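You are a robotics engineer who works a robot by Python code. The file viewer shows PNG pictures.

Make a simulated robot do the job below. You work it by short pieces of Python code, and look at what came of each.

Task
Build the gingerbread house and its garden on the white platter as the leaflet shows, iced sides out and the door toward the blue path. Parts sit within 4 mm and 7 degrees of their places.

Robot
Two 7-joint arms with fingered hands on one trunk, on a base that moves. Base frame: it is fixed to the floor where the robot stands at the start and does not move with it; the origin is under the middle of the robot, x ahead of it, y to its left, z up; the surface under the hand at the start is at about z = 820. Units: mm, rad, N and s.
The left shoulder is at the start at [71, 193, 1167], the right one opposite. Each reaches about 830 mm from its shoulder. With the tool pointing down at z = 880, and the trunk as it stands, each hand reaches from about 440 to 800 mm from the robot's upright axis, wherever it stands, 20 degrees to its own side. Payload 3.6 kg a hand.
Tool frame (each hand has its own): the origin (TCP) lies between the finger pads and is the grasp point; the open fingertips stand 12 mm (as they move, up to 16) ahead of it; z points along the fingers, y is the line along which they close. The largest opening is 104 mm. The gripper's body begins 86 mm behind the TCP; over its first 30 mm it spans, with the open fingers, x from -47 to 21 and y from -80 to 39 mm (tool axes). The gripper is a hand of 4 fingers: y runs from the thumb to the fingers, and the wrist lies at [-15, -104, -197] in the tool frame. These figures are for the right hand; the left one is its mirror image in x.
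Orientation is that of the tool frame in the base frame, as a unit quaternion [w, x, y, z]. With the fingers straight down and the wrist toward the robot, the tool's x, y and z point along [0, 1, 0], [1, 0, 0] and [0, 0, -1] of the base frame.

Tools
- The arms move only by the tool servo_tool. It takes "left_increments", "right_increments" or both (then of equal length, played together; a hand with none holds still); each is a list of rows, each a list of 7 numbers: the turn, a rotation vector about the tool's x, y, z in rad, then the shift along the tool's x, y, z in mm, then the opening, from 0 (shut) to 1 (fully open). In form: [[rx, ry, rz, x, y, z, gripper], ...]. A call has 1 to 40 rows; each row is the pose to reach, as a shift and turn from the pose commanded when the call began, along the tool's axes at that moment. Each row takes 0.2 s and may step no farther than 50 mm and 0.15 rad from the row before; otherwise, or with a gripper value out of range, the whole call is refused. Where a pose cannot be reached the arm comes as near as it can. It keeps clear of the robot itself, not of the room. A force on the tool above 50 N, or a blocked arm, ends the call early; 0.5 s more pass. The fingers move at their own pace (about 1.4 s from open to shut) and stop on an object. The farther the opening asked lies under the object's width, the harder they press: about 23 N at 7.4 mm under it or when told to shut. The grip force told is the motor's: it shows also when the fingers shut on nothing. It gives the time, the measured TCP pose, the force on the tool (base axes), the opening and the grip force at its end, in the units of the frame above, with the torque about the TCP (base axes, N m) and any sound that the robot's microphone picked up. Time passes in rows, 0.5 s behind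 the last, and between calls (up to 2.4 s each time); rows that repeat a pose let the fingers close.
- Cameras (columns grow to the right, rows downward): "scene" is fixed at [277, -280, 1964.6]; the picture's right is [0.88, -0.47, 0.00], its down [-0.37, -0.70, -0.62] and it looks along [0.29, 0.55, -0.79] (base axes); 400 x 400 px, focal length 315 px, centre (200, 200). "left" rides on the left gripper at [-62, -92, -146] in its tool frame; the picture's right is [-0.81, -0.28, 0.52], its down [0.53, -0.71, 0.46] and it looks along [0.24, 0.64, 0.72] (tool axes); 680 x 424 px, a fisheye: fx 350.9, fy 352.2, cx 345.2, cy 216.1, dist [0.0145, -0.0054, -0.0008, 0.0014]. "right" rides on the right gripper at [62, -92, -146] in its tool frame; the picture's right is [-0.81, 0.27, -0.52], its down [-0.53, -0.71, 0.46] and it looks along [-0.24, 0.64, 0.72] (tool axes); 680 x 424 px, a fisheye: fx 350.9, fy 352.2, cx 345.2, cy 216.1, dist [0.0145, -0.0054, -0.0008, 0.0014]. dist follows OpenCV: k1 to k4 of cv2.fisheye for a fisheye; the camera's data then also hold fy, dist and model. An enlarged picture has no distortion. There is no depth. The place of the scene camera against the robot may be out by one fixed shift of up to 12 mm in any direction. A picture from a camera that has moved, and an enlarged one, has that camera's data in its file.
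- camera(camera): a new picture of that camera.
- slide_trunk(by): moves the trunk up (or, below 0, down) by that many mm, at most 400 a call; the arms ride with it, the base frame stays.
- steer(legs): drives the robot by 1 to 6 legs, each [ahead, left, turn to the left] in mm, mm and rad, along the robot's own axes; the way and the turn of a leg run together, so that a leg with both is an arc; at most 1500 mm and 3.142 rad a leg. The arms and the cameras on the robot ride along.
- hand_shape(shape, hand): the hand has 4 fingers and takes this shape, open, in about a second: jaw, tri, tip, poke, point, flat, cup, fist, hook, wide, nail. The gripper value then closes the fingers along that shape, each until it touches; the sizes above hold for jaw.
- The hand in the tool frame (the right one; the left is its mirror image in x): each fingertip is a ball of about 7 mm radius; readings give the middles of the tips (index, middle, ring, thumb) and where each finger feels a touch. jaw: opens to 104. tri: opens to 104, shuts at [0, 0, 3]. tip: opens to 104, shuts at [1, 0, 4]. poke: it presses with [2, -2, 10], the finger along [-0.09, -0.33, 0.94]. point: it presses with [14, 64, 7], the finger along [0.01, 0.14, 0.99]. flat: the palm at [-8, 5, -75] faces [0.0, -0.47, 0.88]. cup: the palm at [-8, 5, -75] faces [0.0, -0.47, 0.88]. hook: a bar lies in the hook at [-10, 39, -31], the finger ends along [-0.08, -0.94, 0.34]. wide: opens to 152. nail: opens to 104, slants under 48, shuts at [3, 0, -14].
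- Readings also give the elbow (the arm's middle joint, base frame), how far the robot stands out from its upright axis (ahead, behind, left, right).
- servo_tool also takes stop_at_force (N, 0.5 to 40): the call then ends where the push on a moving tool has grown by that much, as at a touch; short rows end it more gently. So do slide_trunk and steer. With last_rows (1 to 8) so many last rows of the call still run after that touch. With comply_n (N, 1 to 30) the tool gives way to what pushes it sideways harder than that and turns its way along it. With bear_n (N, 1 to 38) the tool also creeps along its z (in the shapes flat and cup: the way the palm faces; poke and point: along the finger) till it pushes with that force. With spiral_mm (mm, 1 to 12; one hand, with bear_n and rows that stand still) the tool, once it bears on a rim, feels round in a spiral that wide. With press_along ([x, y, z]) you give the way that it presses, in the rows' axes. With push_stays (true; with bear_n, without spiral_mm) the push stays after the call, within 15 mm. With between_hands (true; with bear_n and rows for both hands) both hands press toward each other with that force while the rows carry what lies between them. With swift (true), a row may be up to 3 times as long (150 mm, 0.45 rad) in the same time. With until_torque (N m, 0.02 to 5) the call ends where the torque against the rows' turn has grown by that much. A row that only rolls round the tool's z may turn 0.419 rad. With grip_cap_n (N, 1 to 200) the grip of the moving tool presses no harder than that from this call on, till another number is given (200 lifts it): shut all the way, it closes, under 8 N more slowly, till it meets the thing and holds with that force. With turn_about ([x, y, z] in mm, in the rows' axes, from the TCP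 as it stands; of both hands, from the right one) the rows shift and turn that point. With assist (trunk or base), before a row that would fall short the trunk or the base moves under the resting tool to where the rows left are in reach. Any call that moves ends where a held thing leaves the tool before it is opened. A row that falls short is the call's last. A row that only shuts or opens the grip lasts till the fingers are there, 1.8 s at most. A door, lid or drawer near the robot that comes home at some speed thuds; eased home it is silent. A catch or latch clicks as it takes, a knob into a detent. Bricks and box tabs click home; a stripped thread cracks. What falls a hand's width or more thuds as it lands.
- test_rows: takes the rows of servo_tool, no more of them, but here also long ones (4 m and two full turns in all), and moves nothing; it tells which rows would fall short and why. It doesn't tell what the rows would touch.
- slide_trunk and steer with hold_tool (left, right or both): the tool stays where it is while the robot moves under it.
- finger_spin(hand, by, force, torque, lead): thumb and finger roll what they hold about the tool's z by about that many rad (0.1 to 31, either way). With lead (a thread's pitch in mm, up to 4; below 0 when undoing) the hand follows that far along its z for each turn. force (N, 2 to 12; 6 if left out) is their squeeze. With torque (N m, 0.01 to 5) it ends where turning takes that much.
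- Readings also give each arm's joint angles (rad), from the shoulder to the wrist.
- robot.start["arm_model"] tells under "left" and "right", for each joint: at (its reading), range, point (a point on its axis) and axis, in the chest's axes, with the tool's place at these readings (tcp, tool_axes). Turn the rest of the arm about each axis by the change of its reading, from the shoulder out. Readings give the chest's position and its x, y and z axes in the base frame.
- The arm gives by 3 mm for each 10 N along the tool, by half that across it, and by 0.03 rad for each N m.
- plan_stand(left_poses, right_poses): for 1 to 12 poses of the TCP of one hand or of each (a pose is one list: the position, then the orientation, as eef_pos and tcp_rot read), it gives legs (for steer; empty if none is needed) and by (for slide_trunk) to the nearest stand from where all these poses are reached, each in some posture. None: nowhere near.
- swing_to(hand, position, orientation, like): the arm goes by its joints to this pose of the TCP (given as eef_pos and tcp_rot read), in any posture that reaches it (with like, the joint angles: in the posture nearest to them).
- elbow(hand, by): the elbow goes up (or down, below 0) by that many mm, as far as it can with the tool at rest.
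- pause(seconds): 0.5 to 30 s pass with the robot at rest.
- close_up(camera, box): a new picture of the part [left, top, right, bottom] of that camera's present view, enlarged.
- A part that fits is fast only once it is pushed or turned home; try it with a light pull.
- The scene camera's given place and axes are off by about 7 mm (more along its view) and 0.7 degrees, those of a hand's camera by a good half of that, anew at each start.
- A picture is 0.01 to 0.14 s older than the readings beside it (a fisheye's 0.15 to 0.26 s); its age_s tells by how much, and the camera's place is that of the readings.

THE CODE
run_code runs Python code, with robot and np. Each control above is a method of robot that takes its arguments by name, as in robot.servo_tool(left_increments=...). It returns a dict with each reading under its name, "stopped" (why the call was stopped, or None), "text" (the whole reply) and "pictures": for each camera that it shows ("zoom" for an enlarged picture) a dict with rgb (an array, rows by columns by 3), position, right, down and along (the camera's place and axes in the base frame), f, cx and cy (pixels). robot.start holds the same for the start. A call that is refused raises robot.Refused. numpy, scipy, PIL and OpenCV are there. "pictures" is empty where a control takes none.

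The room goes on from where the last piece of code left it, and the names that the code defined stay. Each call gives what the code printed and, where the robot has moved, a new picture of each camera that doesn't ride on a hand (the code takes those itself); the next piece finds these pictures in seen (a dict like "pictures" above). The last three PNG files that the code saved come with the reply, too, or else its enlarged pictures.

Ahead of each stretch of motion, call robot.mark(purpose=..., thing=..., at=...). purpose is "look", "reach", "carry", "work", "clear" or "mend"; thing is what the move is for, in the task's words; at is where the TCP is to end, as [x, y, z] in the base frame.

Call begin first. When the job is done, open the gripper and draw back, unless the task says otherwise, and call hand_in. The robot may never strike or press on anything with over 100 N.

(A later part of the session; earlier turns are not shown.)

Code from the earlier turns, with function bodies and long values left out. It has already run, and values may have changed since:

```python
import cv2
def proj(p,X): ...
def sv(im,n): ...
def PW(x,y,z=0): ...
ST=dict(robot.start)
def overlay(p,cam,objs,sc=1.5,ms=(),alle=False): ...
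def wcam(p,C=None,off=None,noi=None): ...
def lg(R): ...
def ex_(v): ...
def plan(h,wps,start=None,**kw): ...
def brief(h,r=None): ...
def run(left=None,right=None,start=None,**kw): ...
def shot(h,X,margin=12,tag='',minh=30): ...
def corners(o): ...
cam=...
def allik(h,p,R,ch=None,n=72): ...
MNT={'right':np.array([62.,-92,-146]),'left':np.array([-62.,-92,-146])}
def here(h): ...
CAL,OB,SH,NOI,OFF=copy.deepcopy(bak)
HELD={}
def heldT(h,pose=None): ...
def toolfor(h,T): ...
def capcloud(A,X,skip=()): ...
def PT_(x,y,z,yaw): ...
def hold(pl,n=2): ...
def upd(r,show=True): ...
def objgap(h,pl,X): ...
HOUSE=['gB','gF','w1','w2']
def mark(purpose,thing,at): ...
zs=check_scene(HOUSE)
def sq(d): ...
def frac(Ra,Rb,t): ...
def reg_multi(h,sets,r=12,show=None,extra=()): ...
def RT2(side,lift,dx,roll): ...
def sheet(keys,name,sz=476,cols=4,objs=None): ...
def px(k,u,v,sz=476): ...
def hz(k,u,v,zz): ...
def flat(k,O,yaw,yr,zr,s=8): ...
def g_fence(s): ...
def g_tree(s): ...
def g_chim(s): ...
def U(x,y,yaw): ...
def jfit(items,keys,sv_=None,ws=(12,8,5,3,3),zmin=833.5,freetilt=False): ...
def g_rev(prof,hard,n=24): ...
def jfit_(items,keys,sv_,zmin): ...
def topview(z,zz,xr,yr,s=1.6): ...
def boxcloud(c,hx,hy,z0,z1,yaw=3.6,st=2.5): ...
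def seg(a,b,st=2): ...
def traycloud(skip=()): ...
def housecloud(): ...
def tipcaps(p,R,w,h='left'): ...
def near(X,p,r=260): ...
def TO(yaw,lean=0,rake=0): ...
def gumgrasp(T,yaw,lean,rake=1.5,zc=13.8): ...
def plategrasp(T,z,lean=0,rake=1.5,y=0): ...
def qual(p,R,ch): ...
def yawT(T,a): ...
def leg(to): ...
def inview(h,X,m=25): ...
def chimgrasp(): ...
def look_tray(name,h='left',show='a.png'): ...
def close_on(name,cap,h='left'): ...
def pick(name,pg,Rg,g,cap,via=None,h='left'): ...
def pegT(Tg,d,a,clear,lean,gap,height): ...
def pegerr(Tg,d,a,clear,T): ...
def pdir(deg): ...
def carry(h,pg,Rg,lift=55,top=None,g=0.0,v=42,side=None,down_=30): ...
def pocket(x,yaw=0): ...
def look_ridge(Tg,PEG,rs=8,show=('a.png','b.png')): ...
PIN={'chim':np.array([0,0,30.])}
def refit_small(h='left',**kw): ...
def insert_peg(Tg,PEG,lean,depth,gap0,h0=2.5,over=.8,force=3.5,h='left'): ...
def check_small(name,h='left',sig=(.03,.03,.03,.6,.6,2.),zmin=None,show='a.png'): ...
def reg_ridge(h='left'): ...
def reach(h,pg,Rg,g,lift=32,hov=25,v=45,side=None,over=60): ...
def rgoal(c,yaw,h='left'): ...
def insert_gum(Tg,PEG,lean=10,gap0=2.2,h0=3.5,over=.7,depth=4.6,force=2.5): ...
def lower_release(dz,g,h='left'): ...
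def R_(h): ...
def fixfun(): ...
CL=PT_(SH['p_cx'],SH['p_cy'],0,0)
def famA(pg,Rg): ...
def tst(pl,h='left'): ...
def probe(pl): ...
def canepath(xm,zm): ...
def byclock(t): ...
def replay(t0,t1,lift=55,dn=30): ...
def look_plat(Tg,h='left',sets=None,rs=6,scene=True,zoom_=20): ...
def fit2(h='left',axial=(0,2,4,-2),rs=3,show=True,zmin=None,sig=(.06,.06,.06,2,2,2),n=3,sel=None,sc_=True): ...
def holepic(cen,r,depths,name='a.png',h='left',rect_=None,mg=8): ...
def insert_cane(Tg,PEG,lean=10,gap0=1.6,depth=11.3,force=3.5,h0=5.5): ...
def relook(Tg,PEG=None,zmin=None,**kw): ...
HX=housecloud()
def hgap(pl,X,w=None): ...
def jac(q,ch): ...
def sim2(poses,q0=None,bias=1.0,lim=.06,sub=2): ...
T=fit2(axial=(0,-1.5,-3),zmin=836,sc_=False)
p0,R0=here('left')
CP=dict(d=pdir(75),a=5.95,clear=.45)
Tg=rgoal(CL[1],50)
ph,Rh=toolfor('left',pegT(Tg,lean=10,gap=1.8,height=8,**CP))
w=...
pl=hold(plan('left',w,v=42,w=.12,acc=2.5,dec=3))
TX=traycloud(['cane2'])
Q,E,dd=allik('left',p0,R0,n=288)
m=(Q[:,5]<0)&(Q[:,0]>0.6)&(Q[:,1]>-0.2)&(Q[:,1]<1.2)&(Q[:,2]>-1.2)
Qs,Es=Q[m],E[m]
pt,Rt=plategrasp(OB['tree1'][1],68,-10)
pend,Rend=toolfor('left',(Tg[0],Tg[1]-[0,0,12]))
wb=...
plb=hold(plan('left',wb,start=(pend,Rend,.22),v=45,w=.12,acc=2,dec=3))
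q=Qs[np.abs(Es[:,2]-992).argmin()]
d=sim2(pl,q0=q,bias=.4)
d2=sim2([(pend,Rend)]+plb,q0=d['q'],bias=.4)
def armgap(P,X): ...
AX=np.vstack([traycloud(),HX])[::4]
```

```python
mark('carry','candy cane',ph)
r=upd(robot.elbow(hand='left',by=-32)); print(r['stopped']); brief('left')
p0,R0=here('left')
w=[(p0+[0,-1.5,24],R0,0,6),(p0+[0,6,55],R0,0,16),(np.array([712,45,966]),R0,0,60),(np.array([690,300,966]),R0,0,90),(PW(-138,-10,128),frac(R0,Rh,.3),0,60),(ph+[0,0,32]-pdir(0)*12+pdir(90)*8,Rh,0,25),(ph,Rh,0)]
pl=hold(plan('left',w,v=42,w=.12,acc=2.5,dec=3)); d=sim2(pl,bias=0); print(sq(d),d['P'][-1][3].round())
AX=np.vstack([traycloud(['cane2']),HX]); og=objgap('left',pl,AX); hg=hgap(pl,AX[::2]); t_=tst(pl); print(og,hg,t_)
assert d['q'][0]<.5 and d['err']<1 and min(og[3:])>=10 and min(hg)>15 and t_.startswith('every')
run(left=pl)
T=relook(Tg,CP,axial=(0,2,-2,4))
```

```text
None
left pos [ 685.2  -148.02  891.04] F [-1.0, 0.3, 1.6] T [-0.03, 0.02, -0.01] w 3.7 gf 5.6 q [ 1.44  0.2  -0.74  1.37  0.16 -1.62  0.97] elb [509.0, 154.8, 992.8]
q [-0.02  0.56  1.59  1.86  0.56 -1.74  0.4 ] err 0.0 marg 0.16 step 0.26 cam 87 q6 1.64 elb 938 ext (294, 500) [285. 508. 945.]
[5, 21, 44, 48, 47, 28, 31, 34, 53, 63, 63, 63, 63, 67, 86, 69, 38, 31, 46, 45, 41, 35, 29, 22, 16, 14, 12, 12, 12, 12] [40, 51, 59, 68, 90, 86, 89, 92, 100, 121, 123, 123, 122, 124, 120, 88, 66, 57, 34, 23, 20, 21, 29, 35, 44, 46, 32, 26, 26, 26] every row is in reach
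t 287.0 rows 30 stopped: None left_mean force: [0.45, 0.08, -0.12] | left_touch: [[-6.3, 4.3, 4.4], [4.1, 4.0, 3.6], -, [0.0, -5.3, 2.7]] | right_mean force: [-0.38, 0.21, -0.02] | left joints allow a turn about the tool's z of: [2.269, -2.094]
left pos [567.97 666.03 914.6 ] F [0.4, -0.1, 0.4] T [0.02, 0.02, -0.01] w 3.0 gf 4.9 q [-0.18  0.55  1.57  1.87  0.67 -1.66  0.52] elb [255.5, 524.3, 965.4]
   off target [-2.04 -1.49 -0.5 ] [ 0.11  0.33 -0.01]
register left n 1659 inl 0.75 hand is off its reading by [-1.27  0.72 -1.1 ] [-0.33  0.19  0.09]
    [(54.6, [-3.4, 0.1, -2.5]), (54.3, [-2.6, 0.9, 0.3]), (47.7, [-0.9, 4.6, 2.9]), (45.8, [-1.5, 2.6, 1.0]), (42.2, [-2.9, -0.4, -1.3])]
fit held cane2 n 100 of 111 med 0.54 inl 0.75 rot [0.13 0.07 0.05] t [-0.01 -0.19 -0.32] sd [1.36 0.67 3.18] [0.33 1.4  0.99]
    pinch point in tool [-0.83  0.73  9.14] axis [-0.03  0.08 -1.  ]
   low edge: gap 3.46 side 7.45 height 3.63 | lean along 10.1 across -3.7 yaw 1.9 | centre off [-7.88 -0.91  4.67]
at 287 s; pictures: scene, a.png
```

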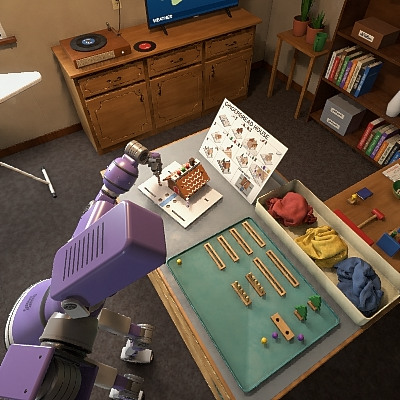

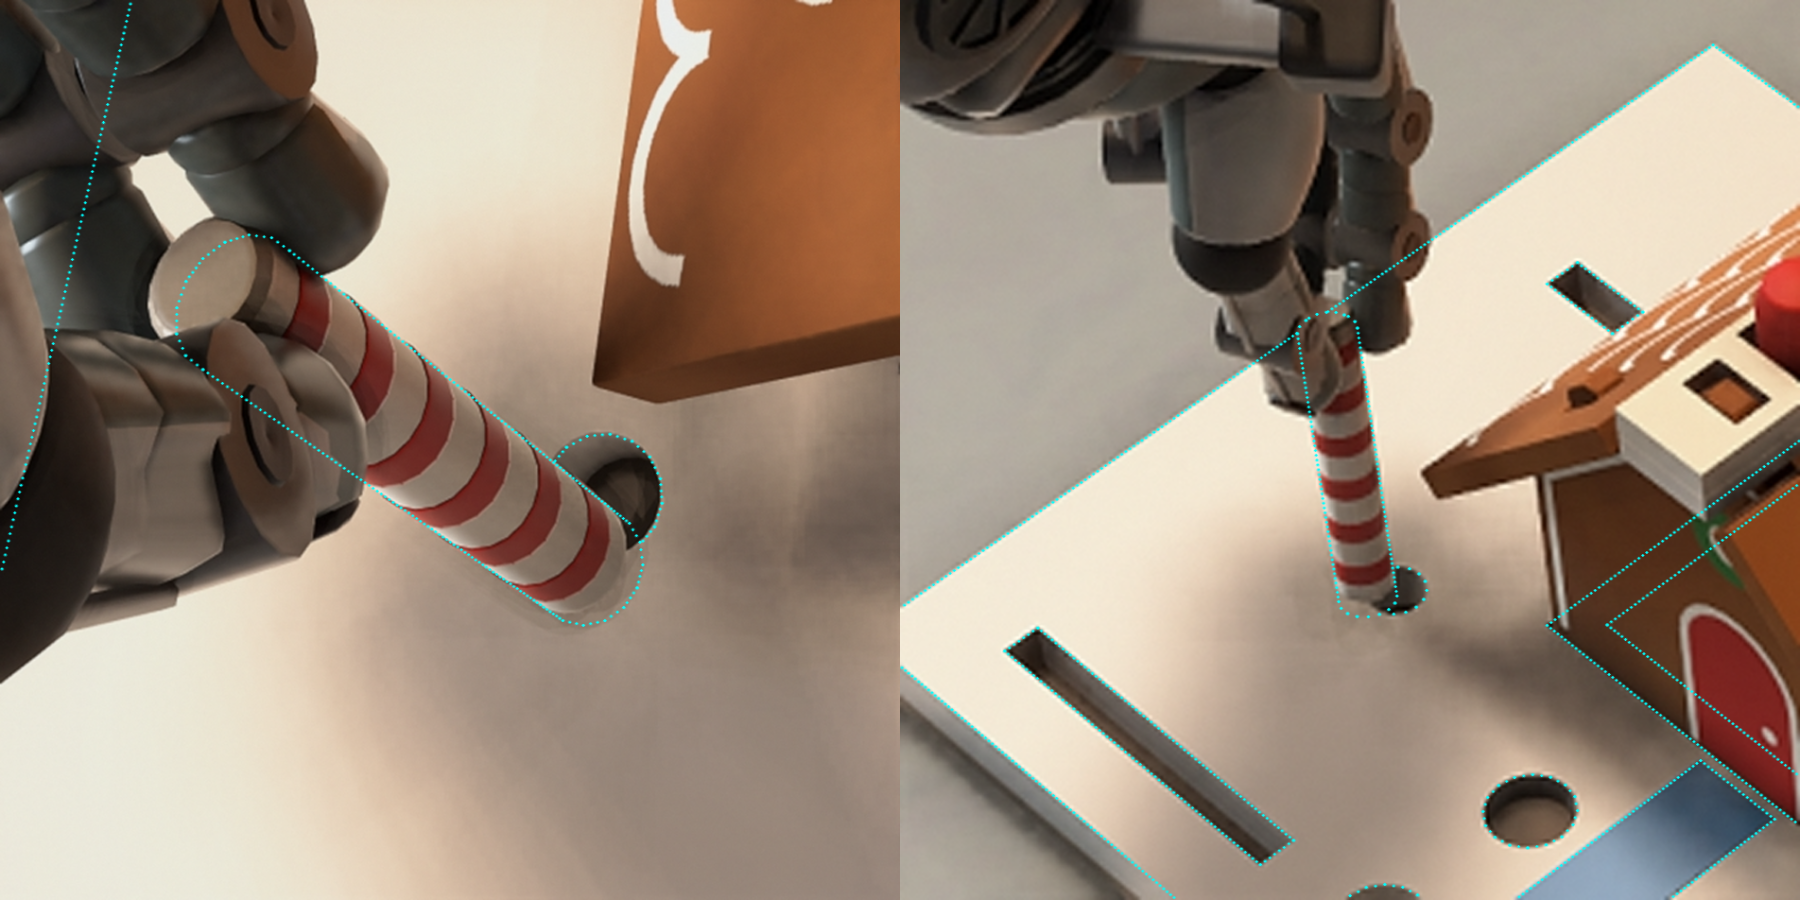

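```python
T=fit2(axial=(2.6,3.2),rs=1,n=2); pegerr(Tg,T=T,**CP)
z,zs=look_plat.z
def crop(v,T,cen,half,s=900):
    im=overlay(v,wcam(v),[('cane',T),OB['plat']],3.0); u=proj(wcam(v),cen[None])[0]*3; x,y=int(u[0]),int(u[1]); return cv2.resize(im[max(0,y-half):y+half,max(0,x-half):x+half],(s,s))
sv(np.hstack([crop(z,T,T[1],260),crop(zs,T,T[1],220)]),'b.png')
```

```text
[(67.9, [0.6, 0.8, 3.5]), (67.0, [0.6, 0.8, 3.6]), (60.6, [0.2, 0.1, 4.0]), (58.8, [-0.4, -1.0, 2.8])]
fit held cane2 n 104 of 105 med 0.48 inl 0.80 rot [ 0.13 -0.08 -0.23] t [-0.05 -0.2   0.17] sd [1.37 0.6  2.97] [0.33 1.41 0.8 ]
    pinch point in tool [-1.01  0.74  5.32] axis [-0.03  0.07 -1.  ]
   low edge: gap 2.53 side 7.05 height 7.36 | lean along 9.7 across -3.5 yaw 1.7 | centre off [-7.26 -0.11  8.36]
at 287 s; pictures: a.png, b.png
```

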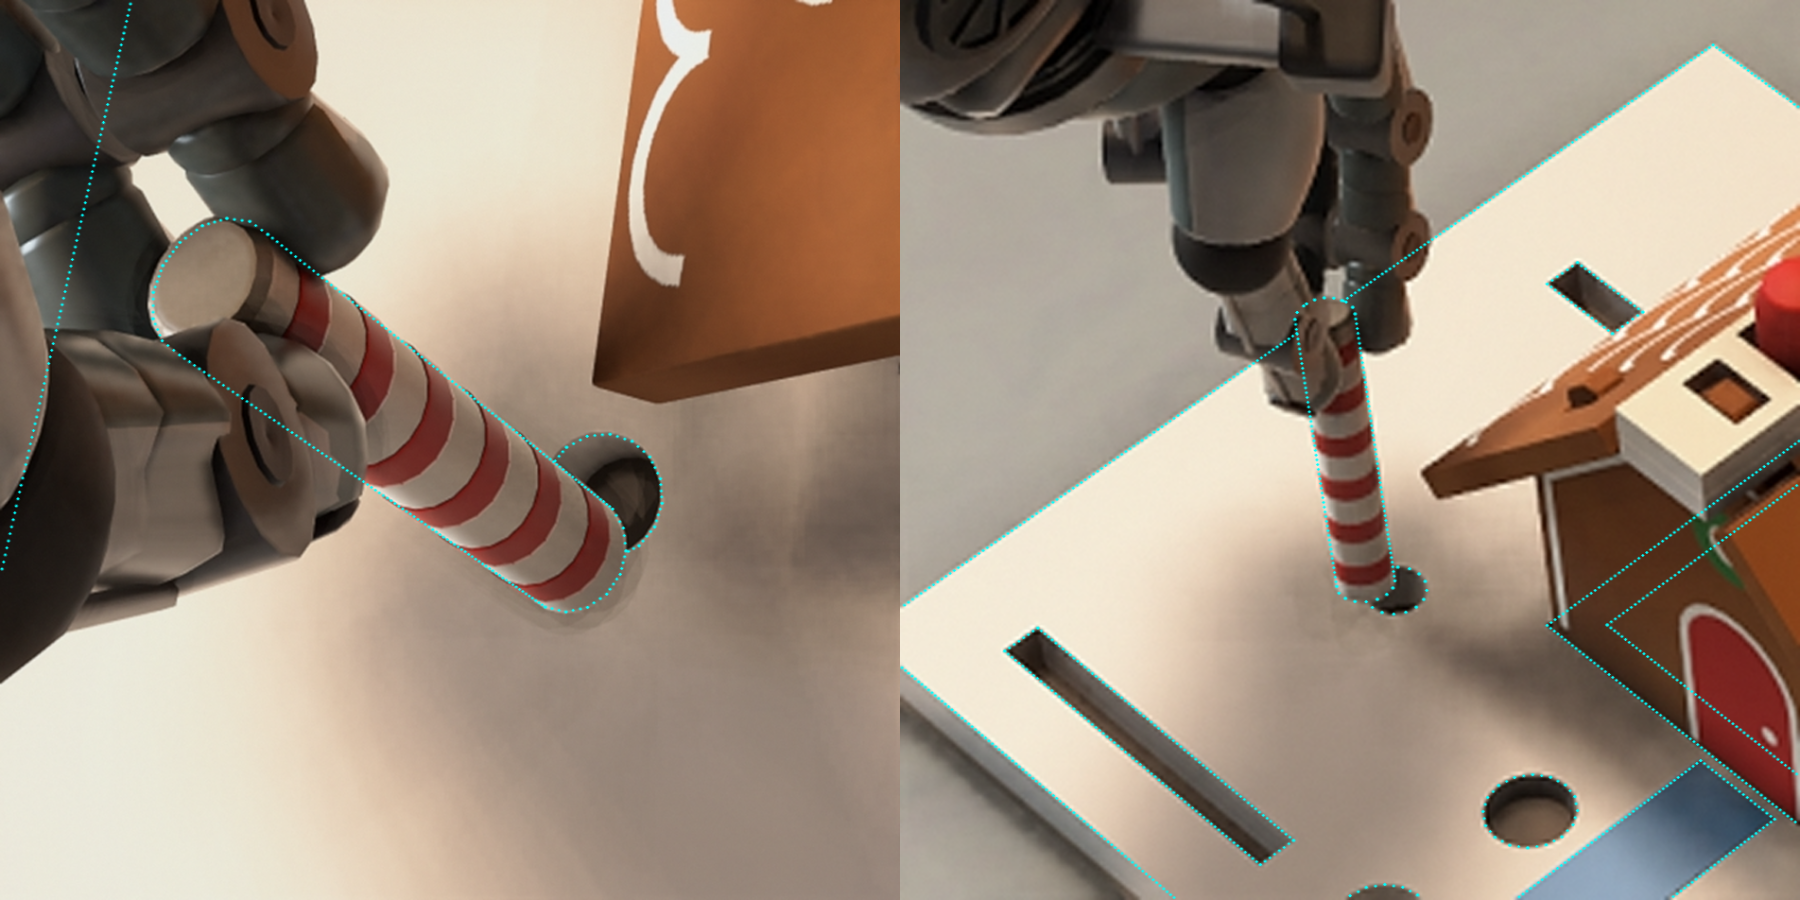

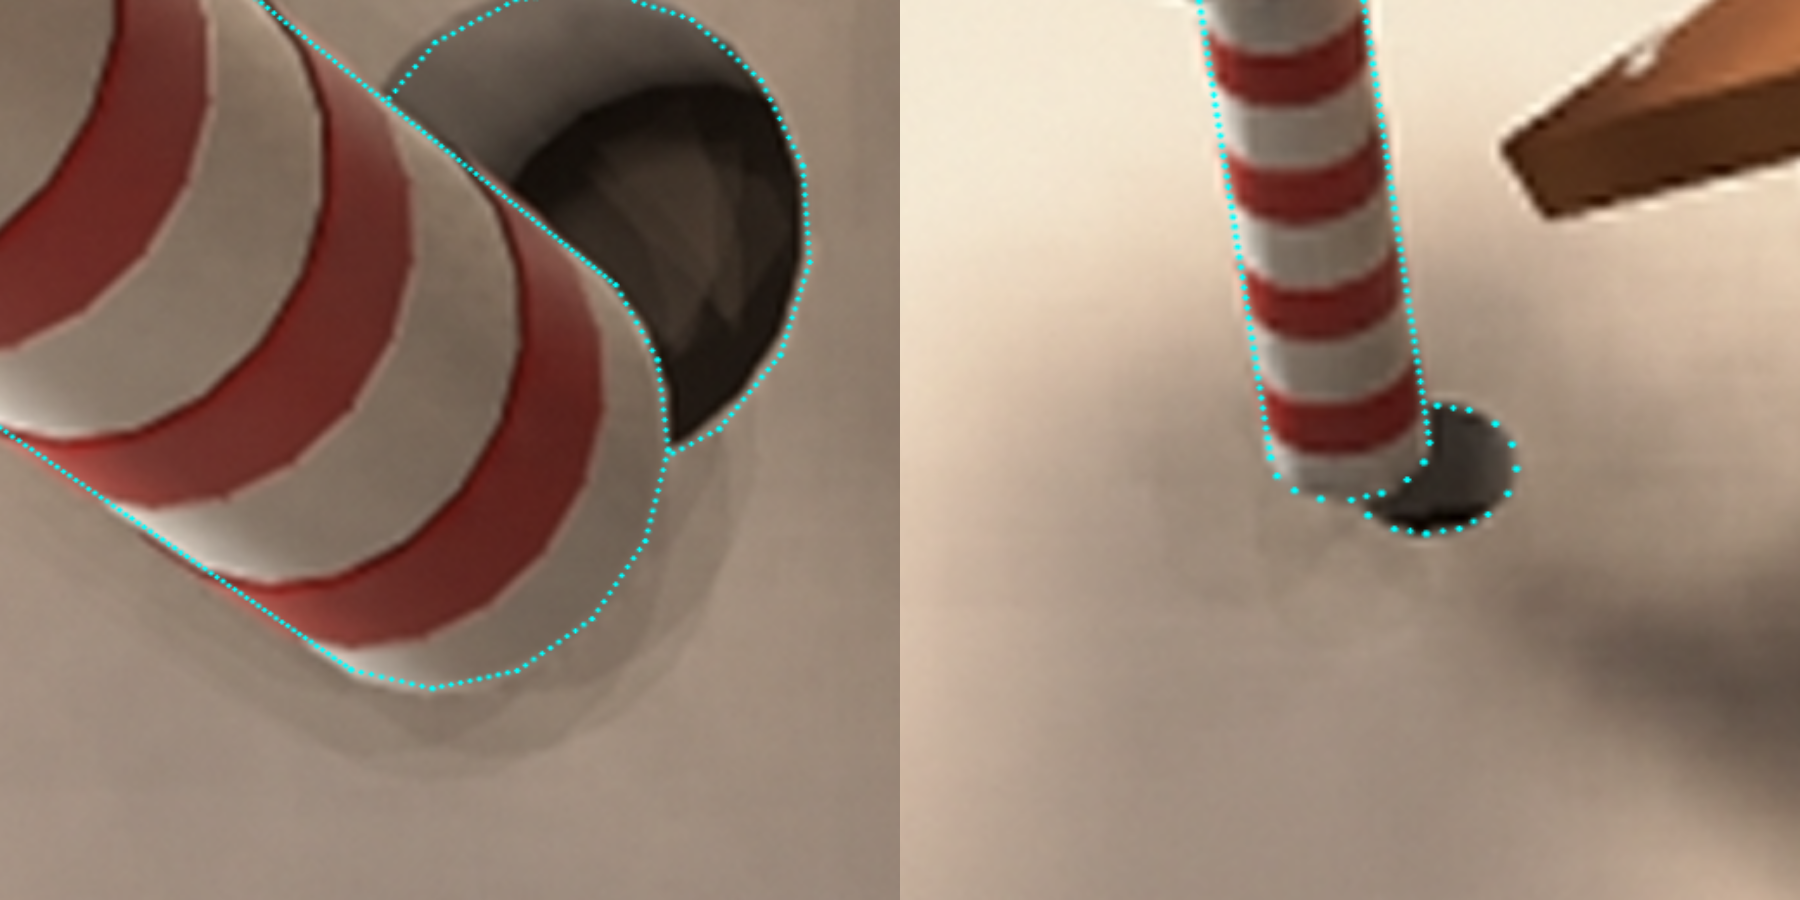

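```python
nm,kd,(Rl,tl)=HELD['left']; cm=Rl@np.array([0,0,30.])+tl; rr=cm-MNT['left']; rr/=np.linalg.norm(rr); HELD['left']=(nm,kd,(Rl,tl+1.4*rr))
T=heldT('left'); pegerr(Tg,T=T,**CP)
def insert_cane(Tg,PEG,lean=10,gap0=1.6,depth=11.3,force=3.5,hs=(5.5,2.8,.8)):
    cl=PEG['clear']
    st=[(lean,gap0,h_) for h_ in hs]+[(lean,gap0,-.6),(lean,gap0*.5,-1.3),(lean*.95,-.5,-1.8),(lean*.72,-.5,-2.3),(lean*.48,-.3,-2.9),(lean*.24,0,-3.7),(lean*.06,cl*.6,-5),(0,cl,-7.2),(0,cl,-9.4),(0,cl,-depth)]
    pl=[toolfor('left',pegT(Tg,lean=l,gap=g,height=z,**PEG))+(0.0,) for l,g,z in st]
    print('   gaps',hgap(pl,HX)); assert min(hgap(pl,HX))>=1
    return run(left=pl,stop_at_force=force)
Tg=(yawT(Tg,1.7)[0],Tg[1])
r=insert_cane(Tg,CP,gap0=1.9,hs=(5.6,4.4,2.7,.8))
T=relook(Tg,CP,zmin=838,axial=(0,2,-2),rs=1.5)
```

```text
low edge: gap 1.99 side 6.94 height 6.07 | lean along 9.7 across -3.5 yaw 1.7 | centre off [-7.02  0.38  7.07]
   gaps [26, 25, 24, 22, 21, 21, 22, 20, 17, 14, 12, 10, 8, 7]
t 290.1 rows 14 stopped: None left_touch: [[-6.1, 4.1, 3.7], [3.3, 3.3, 3.2], -, [0.2, -5.4, 3.0]] | left joints allow a turn about the tool's z of: [3.491, -0.873]
left pos [568.73 655.72 896.85] F [-0.2, 0.0, -0.1] T [0.01, -0.02, -0.03] w 4.2 gf 5.7 q [-0.16  0.43  1.46  2.02  0.48 -1.53  0.56] elb [232.9, 502.8, 945.7]
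   off target [-1.06 -0.86  0.83] [-0.03 -0.3   0.19]
register left n 1237 inl 0.70 hand is off its reading by [1.03 0.62 2.21] [-0.22  0.18 -0.02]
    [(36.2, [-1.1, -1.0, -2.0]), (35.6, [-0.9, -0.5, 2.0]), (34.8, [-0.9, -0.4, -0.0]), (34.7, [-0.5, 0.5, 2.0]), (34.7, [-0.7, 0.0, -0.0])]
fit held cane2 n 67 of 67 med 0.56 inl 0.75 rot [-0.09 -0.02 -0.18] t [-0.03 -0.02  0.  ] sd [2.   0.43 3.37] [0.35 1.54 2.  ]
    pinch point in tool [-0.55  0.64  8.5 ] axis [-0.02  0.09 -1.  ]
   low edge: gap 2.35 side 0.79 height -10.37 | lean along 1.1 across -0.4 yaw -0.1 | centre off [ -1.25  -1.63 -10.26]
at 290 s; pictures: scene, a.png
```

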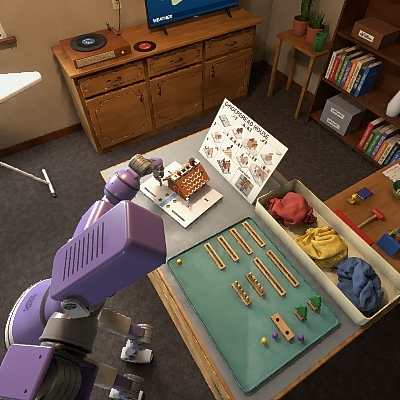

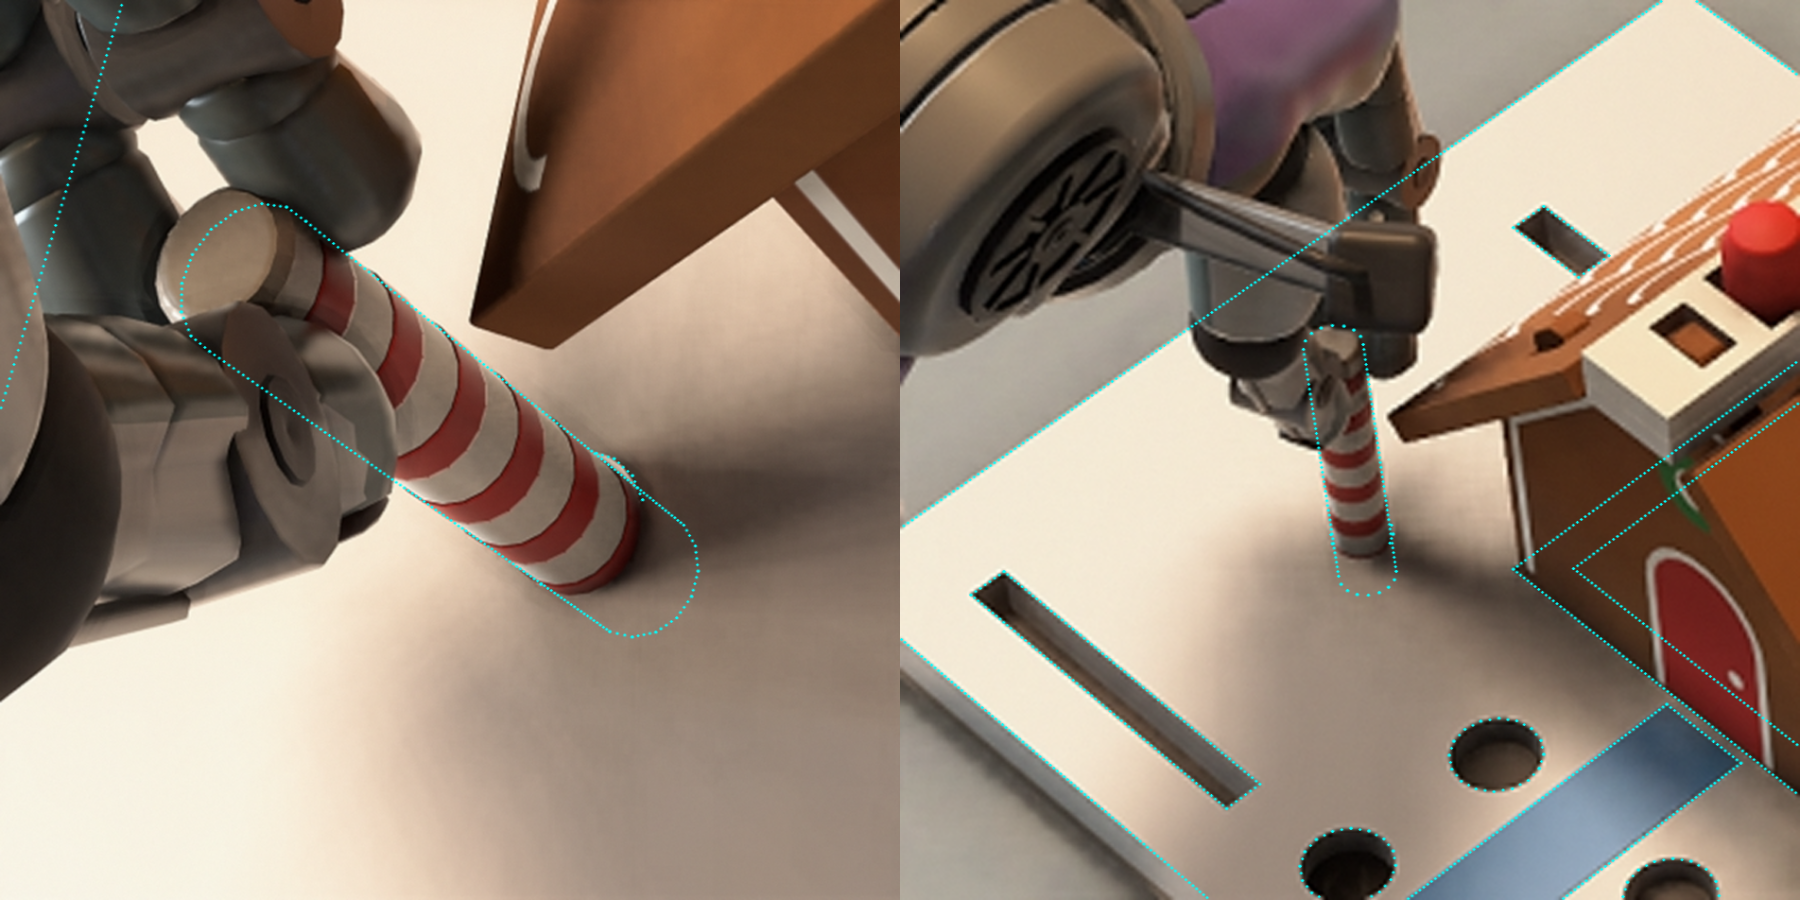

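```python
lower_release(3.3,.22)
OB['cane2']=('cane',(np.eye(3),CL[1]-[0,0,12])); HOUSE.append('cane2'); HX=housecloud()
reg_multi('left',[[PW(x,y,0) for x in(-165,-55) for y in(15,160)],[PW(x,y,z) for x in(-78,78) for y in(0,130) for z in(0,80)]],r=20)
check_small('cane2',zmin=838.5)
```

```text
t 291.9 None w 22.7 touch None F [-0.4, 0.0, -0.1] []
register left n 1671 inl 0.75 hand is off its reading by [ 0.63 -0.73 -0.67] [-0.31  0.01  0.03]
fit cane2 n 72 of 73 med 0.58 inl 0.76 rot [-0.1   0.12  0.08] t [-0.06  0.03 -0.14] sd [1.07 0.25 1.6 ] [0.15 0.55 1.31]
   cane2 off its place by [-0.05  0.04 -0.14] tilt 0.2
at 292 s; pictures: scene, a.png
```

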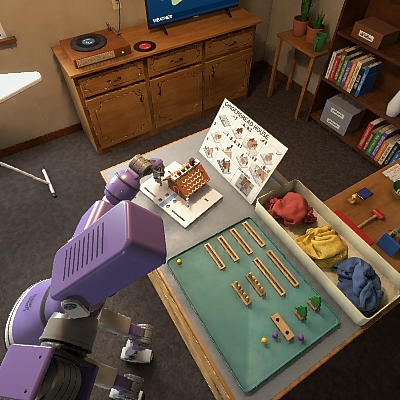

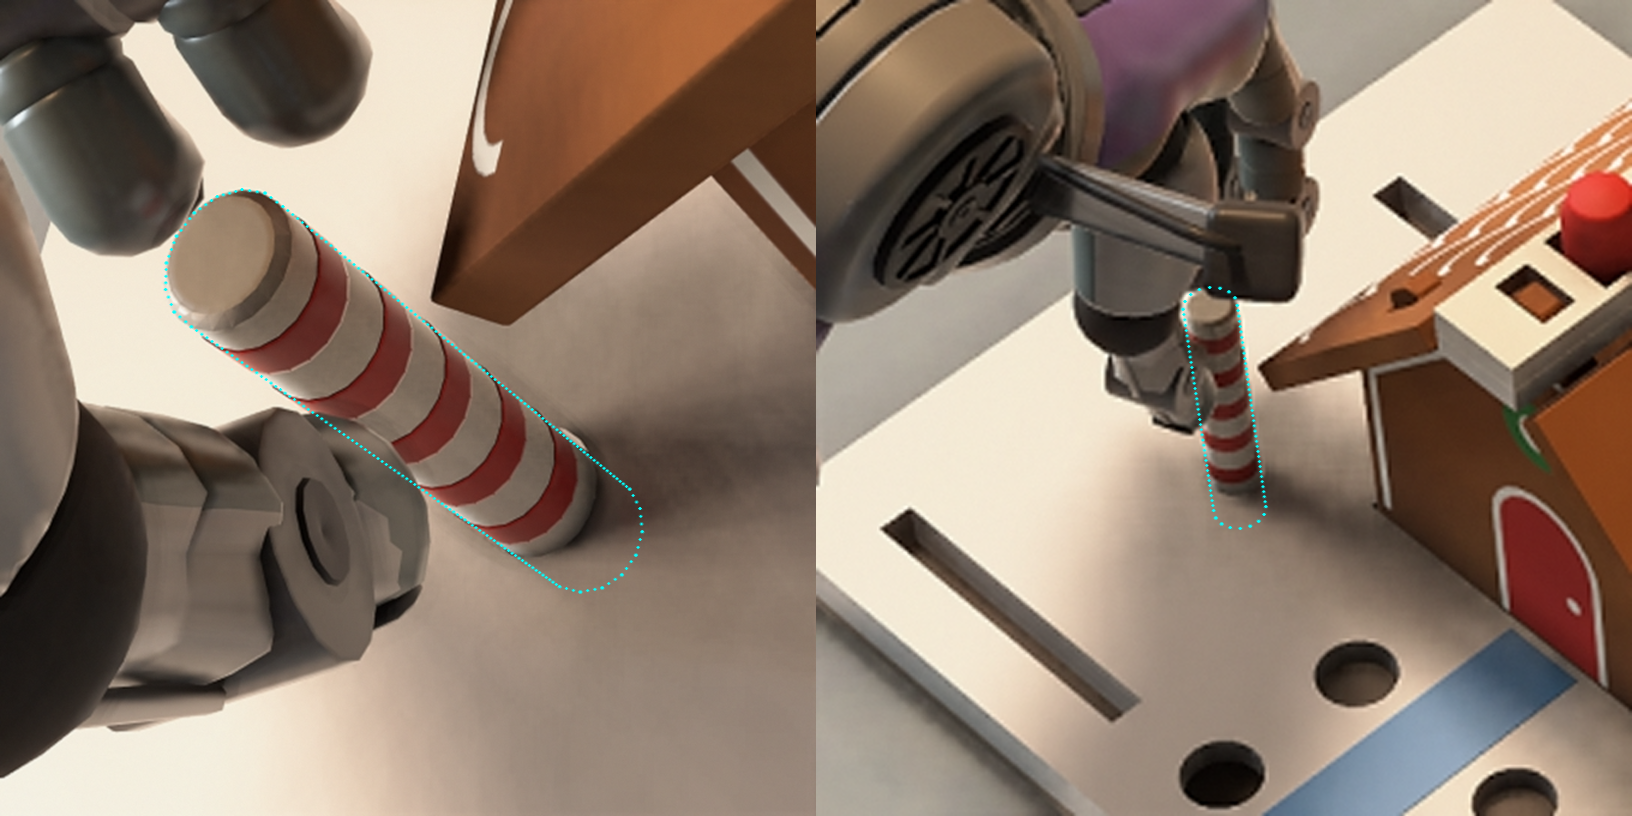

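```python
p0,R0=here('left')
TL=PT_(SH['p_tx'],SH['p_ty'],0,0); TR=PT_(SH['p_tx'],-SH['p_ty'],0,0)
def cornT(Tg,sx,sy,ax,ay,gx,gy,height,hx,hy,wx,wy):
    """plate foot (origin bottom centre) tipped so that its (sx,sy) corner is lowest; that corner gx, gy from the slot's walls"""
    Q=ex_(np.array([0,1.,0])*np.radians(ax)*sx)@ex_(np.array([-1.,0,0])*np.radians(ay)*sy); R=Tg[0]@Q
    e=Tg[1]+Tg[0]@np.array([sx*(wx-gx),sy*(wy-gy),height]); return (R,e-R@np.array([sx*hx,sy*hy,0]))
def cornerr(Tg,T,sx,sy,hx,hy,wx,wy):
    e=(T[1]+T[0]@np.array([sx*hx,sy*hy,0])-Tg[1])@Tg[0]; r=np.degrees(lg(Tg[0].T@T[0]))
    print('   low corner: gx %.2f gy %.2f height %.2f | ax %.1f ay %.1f yaw %.1f | centre off'%(wx-sx*e[0],wy-sy*e[1],e[2],sx*r[1],-sy*r[0],r[2]),(T[1]-Tg[1])@Tg[0])
TREE=dict(hx=SH['t_t'],hy=SH['t_w0'],wx=SH['p_gw'],wy=SH['p_thy'])
pg,Rg=plategrasp(OB['tree1'][1],68,-10)
wb=[(p0+[-2,2,35],R0,.22,14),(PW(-138,0,125),frac(R0,Rg,.85),.26,60),(np.array([690,300,965]),Rg,.26,90),(pg+[0,10,68],Rg,.26,35),(pg+[0,0,32],Rg,.26)]
pl0=hold(plan('left',wb,v=45,w=.12,acc=2,dec=3)); AX=np.vstack([traycloud(),HX])
for b_ in(0,.7): d0=sim2(pl0+[(pg,Rg)],bias=b_); print(sq(d0),d0['P'][-1][3].round())
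print(hgap(pl0,AX[::2]),tst(pl0+[(pg,Rg,.26)])); print('grasp gap to others',hgap([(pg,Rg,.26)],traycloud(['tree1'])))
HELD['left']=('tree1','tree',(Rg.T@OB['tree1'][1][0],Rg.T@(OB['tree1'][1][1]-pg)))
for sx,sy in((1,1),(-1,1),(1,-1),(-1,-1)):
    ph,Rh=toolfor('left',cornT(TL,sx,sy,11,5,2,2.5,7,**TREE))
    w=[(pg+[0,0,24],Rg,0,6),(pg+[0,8,60],Rg,0,16),(np.array([755,45,975]),Rg,0,60),(np.array([700,300,985]),Rg,0,90),(PW(-125,-30,165),frac(Rg,Rh,.3),0,60),(PW(-85,105,165),Rh,0,50),(ph+[0,0,40],Rh,0,25),(ph,Rh,0)]
    pl=hold(plan('left',w,start=(pg,Rg,0),v=42,w=.12,acc=2.5,dec=3)); d=sim2(pl,q0=d0['q'],bias=0)
    ins=[toolfor('left',cornT(TL,sx,sy,*s,**TREE))+(0,) for s in((11,5,2,2.5,0),(11,5,-.6,-.6,-2),(0,0,.5,.75,-6),(0,0,.5,.75,-12))]; d2=sim2(ins,q0=d['q'],bias=0)
    print(sx,sy,sq(d),len(pl),'|',d2['q'],d2['marg'],d2['cam'],hgap(ins,HX),objgap('left',ins,HX),min(hgap(pl,HX[::3])),min(objgap('left',pl,HX)))
HELD.pop('left');
```

```text
q [ 1.54  0.32 -0.83  1.2   0.28 -1.49  1.3 ] err 0.0 marg 0.18 step 0.59 cam 92 q6 1.47 elb 947 ext (291, 528) [ 536.  180. 1025.]
q [ 1.5   0.28 -0.72  1.2   0.19 -1.5   1.24] err 0.0 marg 0.18 step 0.39 cam 92 q6 1.5 elb 947 ext (291, 528) [ 527.  173. 1013.]
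[7, 26, 22, 15, 14, 10, 16, 32, 57, 67, 96, 130, 121, 120, 119, 119, 107, 91, 91, 92, 90, 59, 37, 19, 14, 14, 14] every row is in reach
grasp gap to others [18]
1 1 q [-0.13  1.02  1.65  0.9   1.   -1.53 -0.29] err 0.0 marg 0.06 step 0.3 cam 82 q6 1.52 elb 956 ext (307, 566) 30 | [-0.07  0.78  1.62  1.26  0.98 -1.4  -0.28] 0.49 83 [39, 41, 33, 31] [25, 28, 24, 27] 43 18
-1 1 q [ 0.03  0.68  1.76  1.36  1.03 -1.41 -0.4 ] err 0.0 marg 0.17 step 0.3 cam 83 q6 1.41 elb 945 ext (297, 527) 29 | [-0.02  0.78  1.64  1.26  0.92 -1.44 -0.31] 0.56 82 [41, 43, 33, 31] [25, 28, 24, 27] 43 13
1 -1 q [-0.14  0.96  1.55  1.12  0.92 -1.51 -0.21] err 0.0 marg 0.06 step 0.31 cam 83 q6 1.51 elb 960 ext (305, 540) 29 | [-0.08  0.78  1.62  1.26  0.98 -1.4  -0.28] 0.51 86 [31, 27, 33, 31] [21, 18, 24, 27] 35 18
-1 -1 q [ 0.02  0.62  1.67  1.54  0.9  -1.35 -0.32] err 0.0 marg 0.16 step 0.29 cam 85 q6 1.35 elb 948 ext (295, 527) 29 | [-0.01  0.78  1.64  1.26  0.92 -1.44 -0.31] 0.55 85 [33, 29, 33, 31] [21, 18, 24, 27] 38 13
at 292 s; pictures: scene
```

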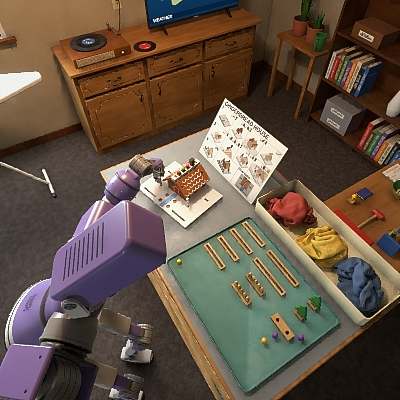

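```python
def sim3(pl,q0=None,b=0):
    if b>=0: return sim2(pl,q0=q0,bias=b)
    global jac
    j0=jac
    def j1(q,ch): o=j0(q,ch); return o[:4]+(-o[4],)
    jac=j1
    try: return sim2(pl,q0=q0,bias=-b)
    finally: jac=j0
for xm,zm in((690,965),(690,930),(740,930),(650,930)):
    wb=[(p0+[-3,2,38],R0,.22,14),(PW(-146,10,128),frac(R0,Rg,.7),.26,50),(np.array([xm,300,zm]),Rg,.26,90),(pg+[0,14,66],Rg,.26,35),(pg+[0,0,32],Rg,.26)]
    pl0=hold(plan('left',wb,v=45,w=.12,acc=2,dec=3))
    print(xm,zm,hgap(pl0,AX[::2]),tst(pl0+[(pg,Rg,.26)]))
    for b_ in(0,-.5,-1,-2): d0=sim3(pl0+[(pg,Rg)],b=b_); print('   ',b_,sq(d0))
```

```text
690 965 [6, 28, 26, 22, 22, 23, 25, 44, 60, 75, 106, 127, 120, 120, 119, 118, 104, 90, 90, 90, 90, 58, 35, 19, 14, 14, 14] every row is in reach
    0 q [ 1.55  0.32 -0.83  1.2   0.28 -1.49  1.3 ] err 0.0 marg 0.15 step 0.55 cam 93 q6 1.49 elb 947 ext (283, 528)
    -0.5 q [ 1.55  0.33 -0.84  1.2   0.29 -1.49  1.31] err 0.0 marg 0.15 step 0.53 cam 93 q6 1.45 elb 948 ext (283, 528)
    -1 q [-1.09  2.51  1.37  1.45  0.86 -1.16  1.8 ] err 102.6 marg 0.06 step 0.59 cam 93 q6 0.91 elb 948 ext (283, 529)
    -2 q [-1.09  2.51  1.37  1.45  0.86 -1.16  1.8 ] err 102.6 marg 0.06 step 0.59 cam 93 q6 0.96 elb 949 ext (283, 529)
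690 930 [6, 28, 26, 22, 22, 22, 23, 38, 46, 61, 93, 101, 90, 90, 91, 93, 88, 73, 76, 80, 87, 57, 35, 19, 14, 14, 14] every row is in reach
    0 q [ 1.49  0.27 -0.7   1.2   0.18 -1.51  1.22] err 0.0 marg 0.16 step 0.28 cam 93 q6 1.51 elb 947 ext (284, 528)
    -0.5 q [ 1.52  0.3  -0.78  1.2   0.24 -1.5   1.27] err 0.0 marg 0.16 step 0.32 cam 93 q6 1.5 elb 948 ext (284, 528)
    -1 q [ 1.55  0.33 -0.85  1.2   0.3  -1.48  1.31] err 0.0 marg 0.16 step 0.38 cam 93 q6 1.48 elb 948 ext (284, 528)
    -2 q [ 1.61  0.37 -0.97  1.2   0.39 -1.46  1.38] err 0.0 marg 0.16 step 0.56 cam 93 q6 1.39 elb 949 ext (284, 528)
740 930 [7, 28, 26, 22, 21, 22, 19, 34, 45, 64, 96, 104, 92, 89, 90, 93, 97, 83, 83, 86, 90, 59, 36, 19, 14, 14, 14] every row is in reach
    0 q [ 1.5   0.27 -0.71  1.2   0.19 -1.5   1.23] err 0.0 marg 0.22 step 0.27 cam 93 q6 1.48 elb 947 ext (301, 528)
    -0.5 q [ 1.53  0.31 -0.79  1.2   0.25 -1.49  1.28] err 0.0 marg 0.22 step 0.32 cam 93 q6 1.43 elb 948 ext (301, 528)
    -1 q [ 1.56  0.33 -0.86  1.2   0.31 -1.48  1.32] err 0.0 marg 0.22 step 0.38 cam 93 q6 1.37 elb 948 ext (301, 528)
    -2 q [-1.09  2.51  1.37  1.45  0.86 -1.16  1.8 ] err 102.5 marg 0.06 step 0.55 cam 93 q6 0.88 elb 949 ext (301, 530)
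650 930 [7, 28, 26, 22, 21, 24, 27, 46, 53, 76, 107, 92, 89, 90, 94, 90, 72, 73, 77, 89, 58, 36, 19, 14, 14, 14] every row is in reach
    0 q [ 1.49  0.26 -0.68  1.2   0.16 -1.51  1.22] err 0.0 marg 0.08 step 0.28 cam 93 q6 1.51 elb 945 ext (264, 528)
    -0.5 q [ 1.52  0.29 -0.76  1.2   0.23 -1.5   1.26] err 0.0 marg 0.08 step 0.31 cam 93 q6 1.5 elb 948 ext (264, 528)
    -1 q [ 1.55  0.32 -0.83  1.2   0.28 -1.49  1.3 ] err 0.0 marg 0.08 step 0.35 cam 93 q6 1.49 elb 948 ext (264, 528)
    -2 q [ 1.6   0.37 -0.96  1.2   0.38 -1.46  1.38] err 0.0 marg 0.08 step 0.48 cam 93 q6 1.46 elb 949 ext (264, 528)
at 292 s; pictures: scene
```

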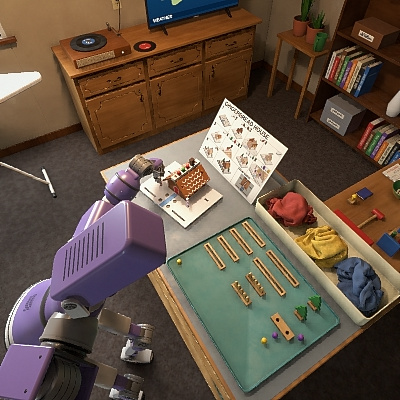

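```python
wb=[(p0+[-3,2,38],R0,.22,14),(PW(-146,10,126),frac(R0,Rg,.7),.26,50),(np.array([700,290,922]),Rg,.26,90),(pg+[0,14,62],Rg,.26,35),(pg+[0,0,32],Rg,.26)]
pl0=hold(plan('left',wb,v=45,w=.12,acc=2,dec=3)); hg=hgap(pl0,AX[::2]); t_=tst(pl0); print(hg,t_); assert min(hg[1:])>=12 and t_.startswith('every')
mark('reach','tree',pg); run(left=pl0)
look_tray('tree1')
```

```text
[6, 28, 26, 21, 22, 21, 21, 35, 42, 58, 89, 96, 84, 82, 82, 86, 85, 68, 71, 76, 87, 56, 34, 19, 14, 14, 14] every row is in reach
t 297.4 rows 27 stopped: None left_mean force: [0.12, 0.14, 0.35] | right_mean force: [0.0, 0.05, 0.33] | left joints allow a turn about the tool's z of: [1.92, -0.698]
left pos [ 762.71 -121.65  916.8 ] F [0.1, -1.3, 0.0] T [0.01, 0.04, -0.02] w 26.8 gf 0.1 q [ 1.5   0.23 -0.62  1.23  0.12 -1.57  1.16] elb [521.7, 158.9, 1011.9]
   off target [-0.46 -1.04 -9.44] [ 0.55 -0.26 -0.06]
register left n 204 inl 0.78 hand is off its reading by [-0.82 -1.33  2.03] [-0.01  0.02  0.02]
register left n 256 inl 0.79 hand is off its reading by [-1.25 -1.55  2.95] [ 0.02  0.01 -0.08]
fit tree1 (with pur2) n 207 of 213 med 0.28 inl 0.81 rot [-0.   -0.   -0.47] t [ 0.08 -0.06  0.  ] sd [0.01 0.01 0.2 ] [0.05 0.07 0.01]
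at 297 s; pictures: scene, a.png
```

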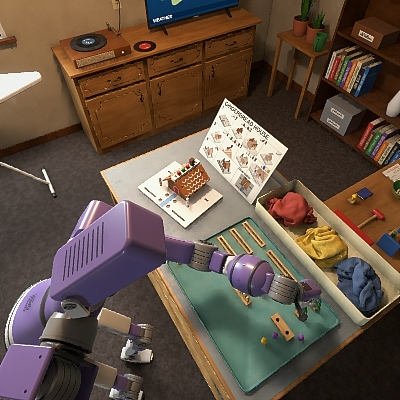

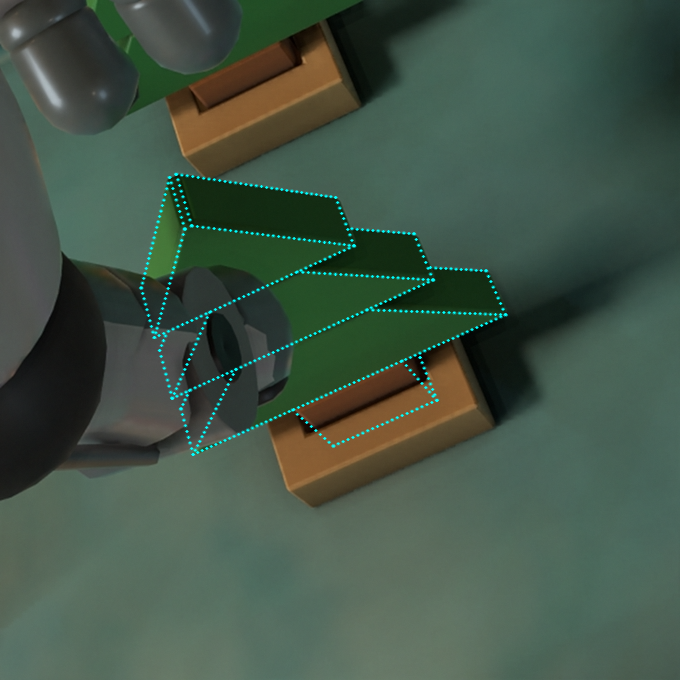

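```python
print(ST['chest position'],ST['trunk travel left (down, up)'])
pg,Rg=plategrasp(OB['tree1'][1],68,-10); PIN['tree1']=np.array([0,0,68.]); T_h=OB['tree1'][1]
pick('tree1',pg,Rg,.26,11)
T=refit_small(zmin=836); print(T)
```

```text
[142.0, 135.8, 1170.2] [-394.0, 142.0]
t 298.5 rows 4 stopped: None left joints allow a turn about the tool's z of: [1.92, -0.873]
left pos [ 764.31 -117.85  893.15] F [0.2, 0.1, 0.5] T [-0.01, -0.01, -0.01] w 26.8 gf 0.0 q [ 1.45  0.23 -0.62  1.21  0.11 -1.51  1.17] elb [516.9, 167.4, 1002.1]
   off target [ 1.06  2.83 -1.1 ] [ 0.15 -0.04  0.45]
closed t 299.8 touch [[-9.1, 1.1, 4.1], [8.7, 2.8, 2.7], None, [-0.4, -5.8, 2.9]] w 3.0 gf 11.3 F [0.1, -0.5, -0.4]
fit held tree1 n 159 of 201 med 0.42 inl 0.87 rot [-0.02  0.   -0.01] t [ 0.03  0.02 -0.05] sd [0.19 0.18 0.25] [0.43 0.18 0.72]
   axis in tool [-0.18  0.02 -0.98] pinch point off [-0.1  -0.76  0.29] turned by [0.49 0.31 4.27] tilt 0.6
   pinch centre in tool [-0.1  -0.76  3.79] touch y -1.02 -> shift along view -0.26
(array([[ 1.  ,  0.01, -0.01],
       [-0.01,  1.  , -0.01],
       [ 0.  ,  0.01,  1.  ]]), array([ 763.82, -118.2 ,  821.63]))
at 300 s; pictures: scene, a.png
```

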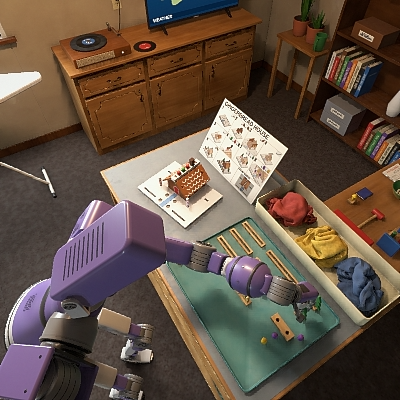

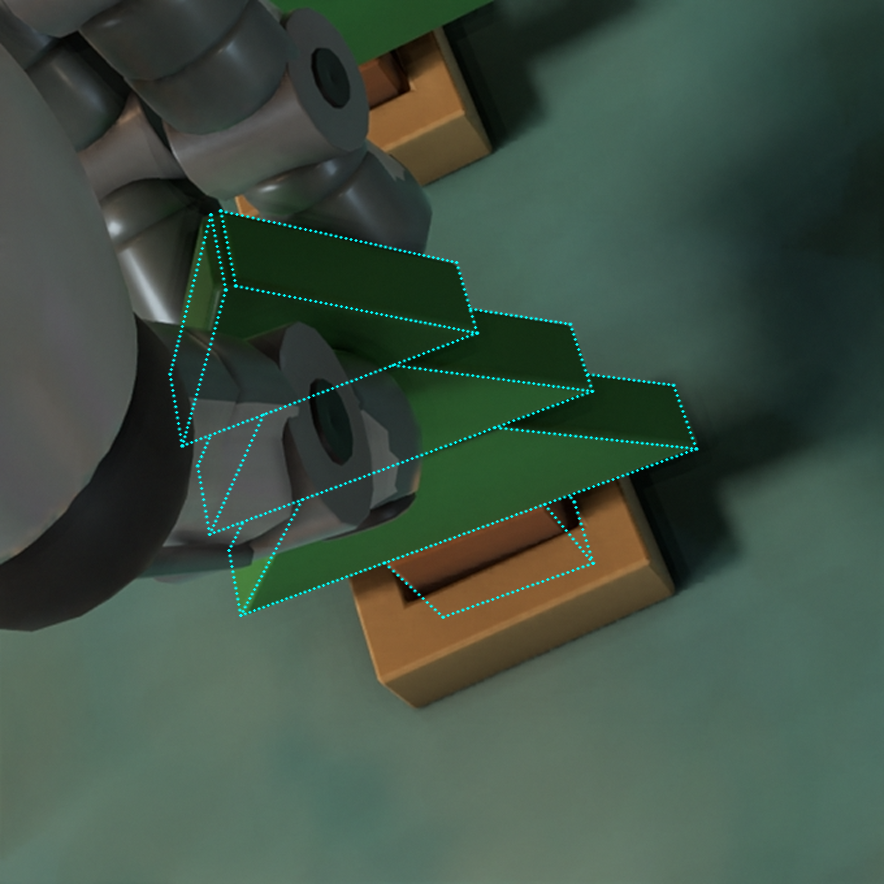

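```python
p0,R0=here('left'); SX,SY=-1,1; Tg=TL
ph,Rh=toolfor('left',cornT(Tg,SX,SY,11,5,2,2.5,7,**TREE))
w=[(p0+[0,0,24],R0,0,6),(p0+[-2,8,56],R0,0,16),(np.array([752,45,962]),R0,0,60),(np.array([700,290,955]),R0,0,90),(PW(-135,-30,160),frac(R0,Rh,.3),0,60),(PW(-92,112,168),Rh,0,45),(ph+[0,0,52],Rh,0,25),(ph,Rh,0)]
pl=hold(plan('left',w,v=42,w=.12,acc=2.5,dec=3)); AX=np.vstack([traycloud(['tree1']),HX])
for b_ in(0,-1,-2): d=sim3(pl,b=b_); print(b_,sq(d))
print(objgap('left',pl,AX),hgap(pl,AX[::2]),tst(pl),len(pl))
```

```text
0 q [ 0.03  0.66  1.75  1.39  1.   -1.39 -0.31] err 0.0 marg 0.17 step 0.23 cam 85 q6 1.39 elb 938 ext (289, 526)
-1 q [-0.14  0.64  1.68  1.39  1.15 -1.26 -0.24] err 0.0 marg 0.17 step 0.28 cam 89 q6 1.26 elb 954 ext (289, 526)
-2 q [-0.27  0.63  1.62  1.39  1.26 -1.15 -0.19] err 0.0 marg 0.17 step 0.39 cam 91 q6 1.15 elb 971 ext (289, 526)
[3, 23, 46, 50, 53, 55, 55, 55, 54, 54, 55, 54, 57, 74, 68, 44, 31, 38, 36, 30, 20, 35, 38, 36, 20, 18, 22, 22, 22] [26, 40, 62, 88, 98, 97, 96, 99, 113, 112, 112, 115, 118, 132, 104, 84, 80, 59, 46, 46, 58, 84, 87, 84, 65, 50, 46, 46, 46] every row is in reach 29
at 300 s; pictures: scene
```

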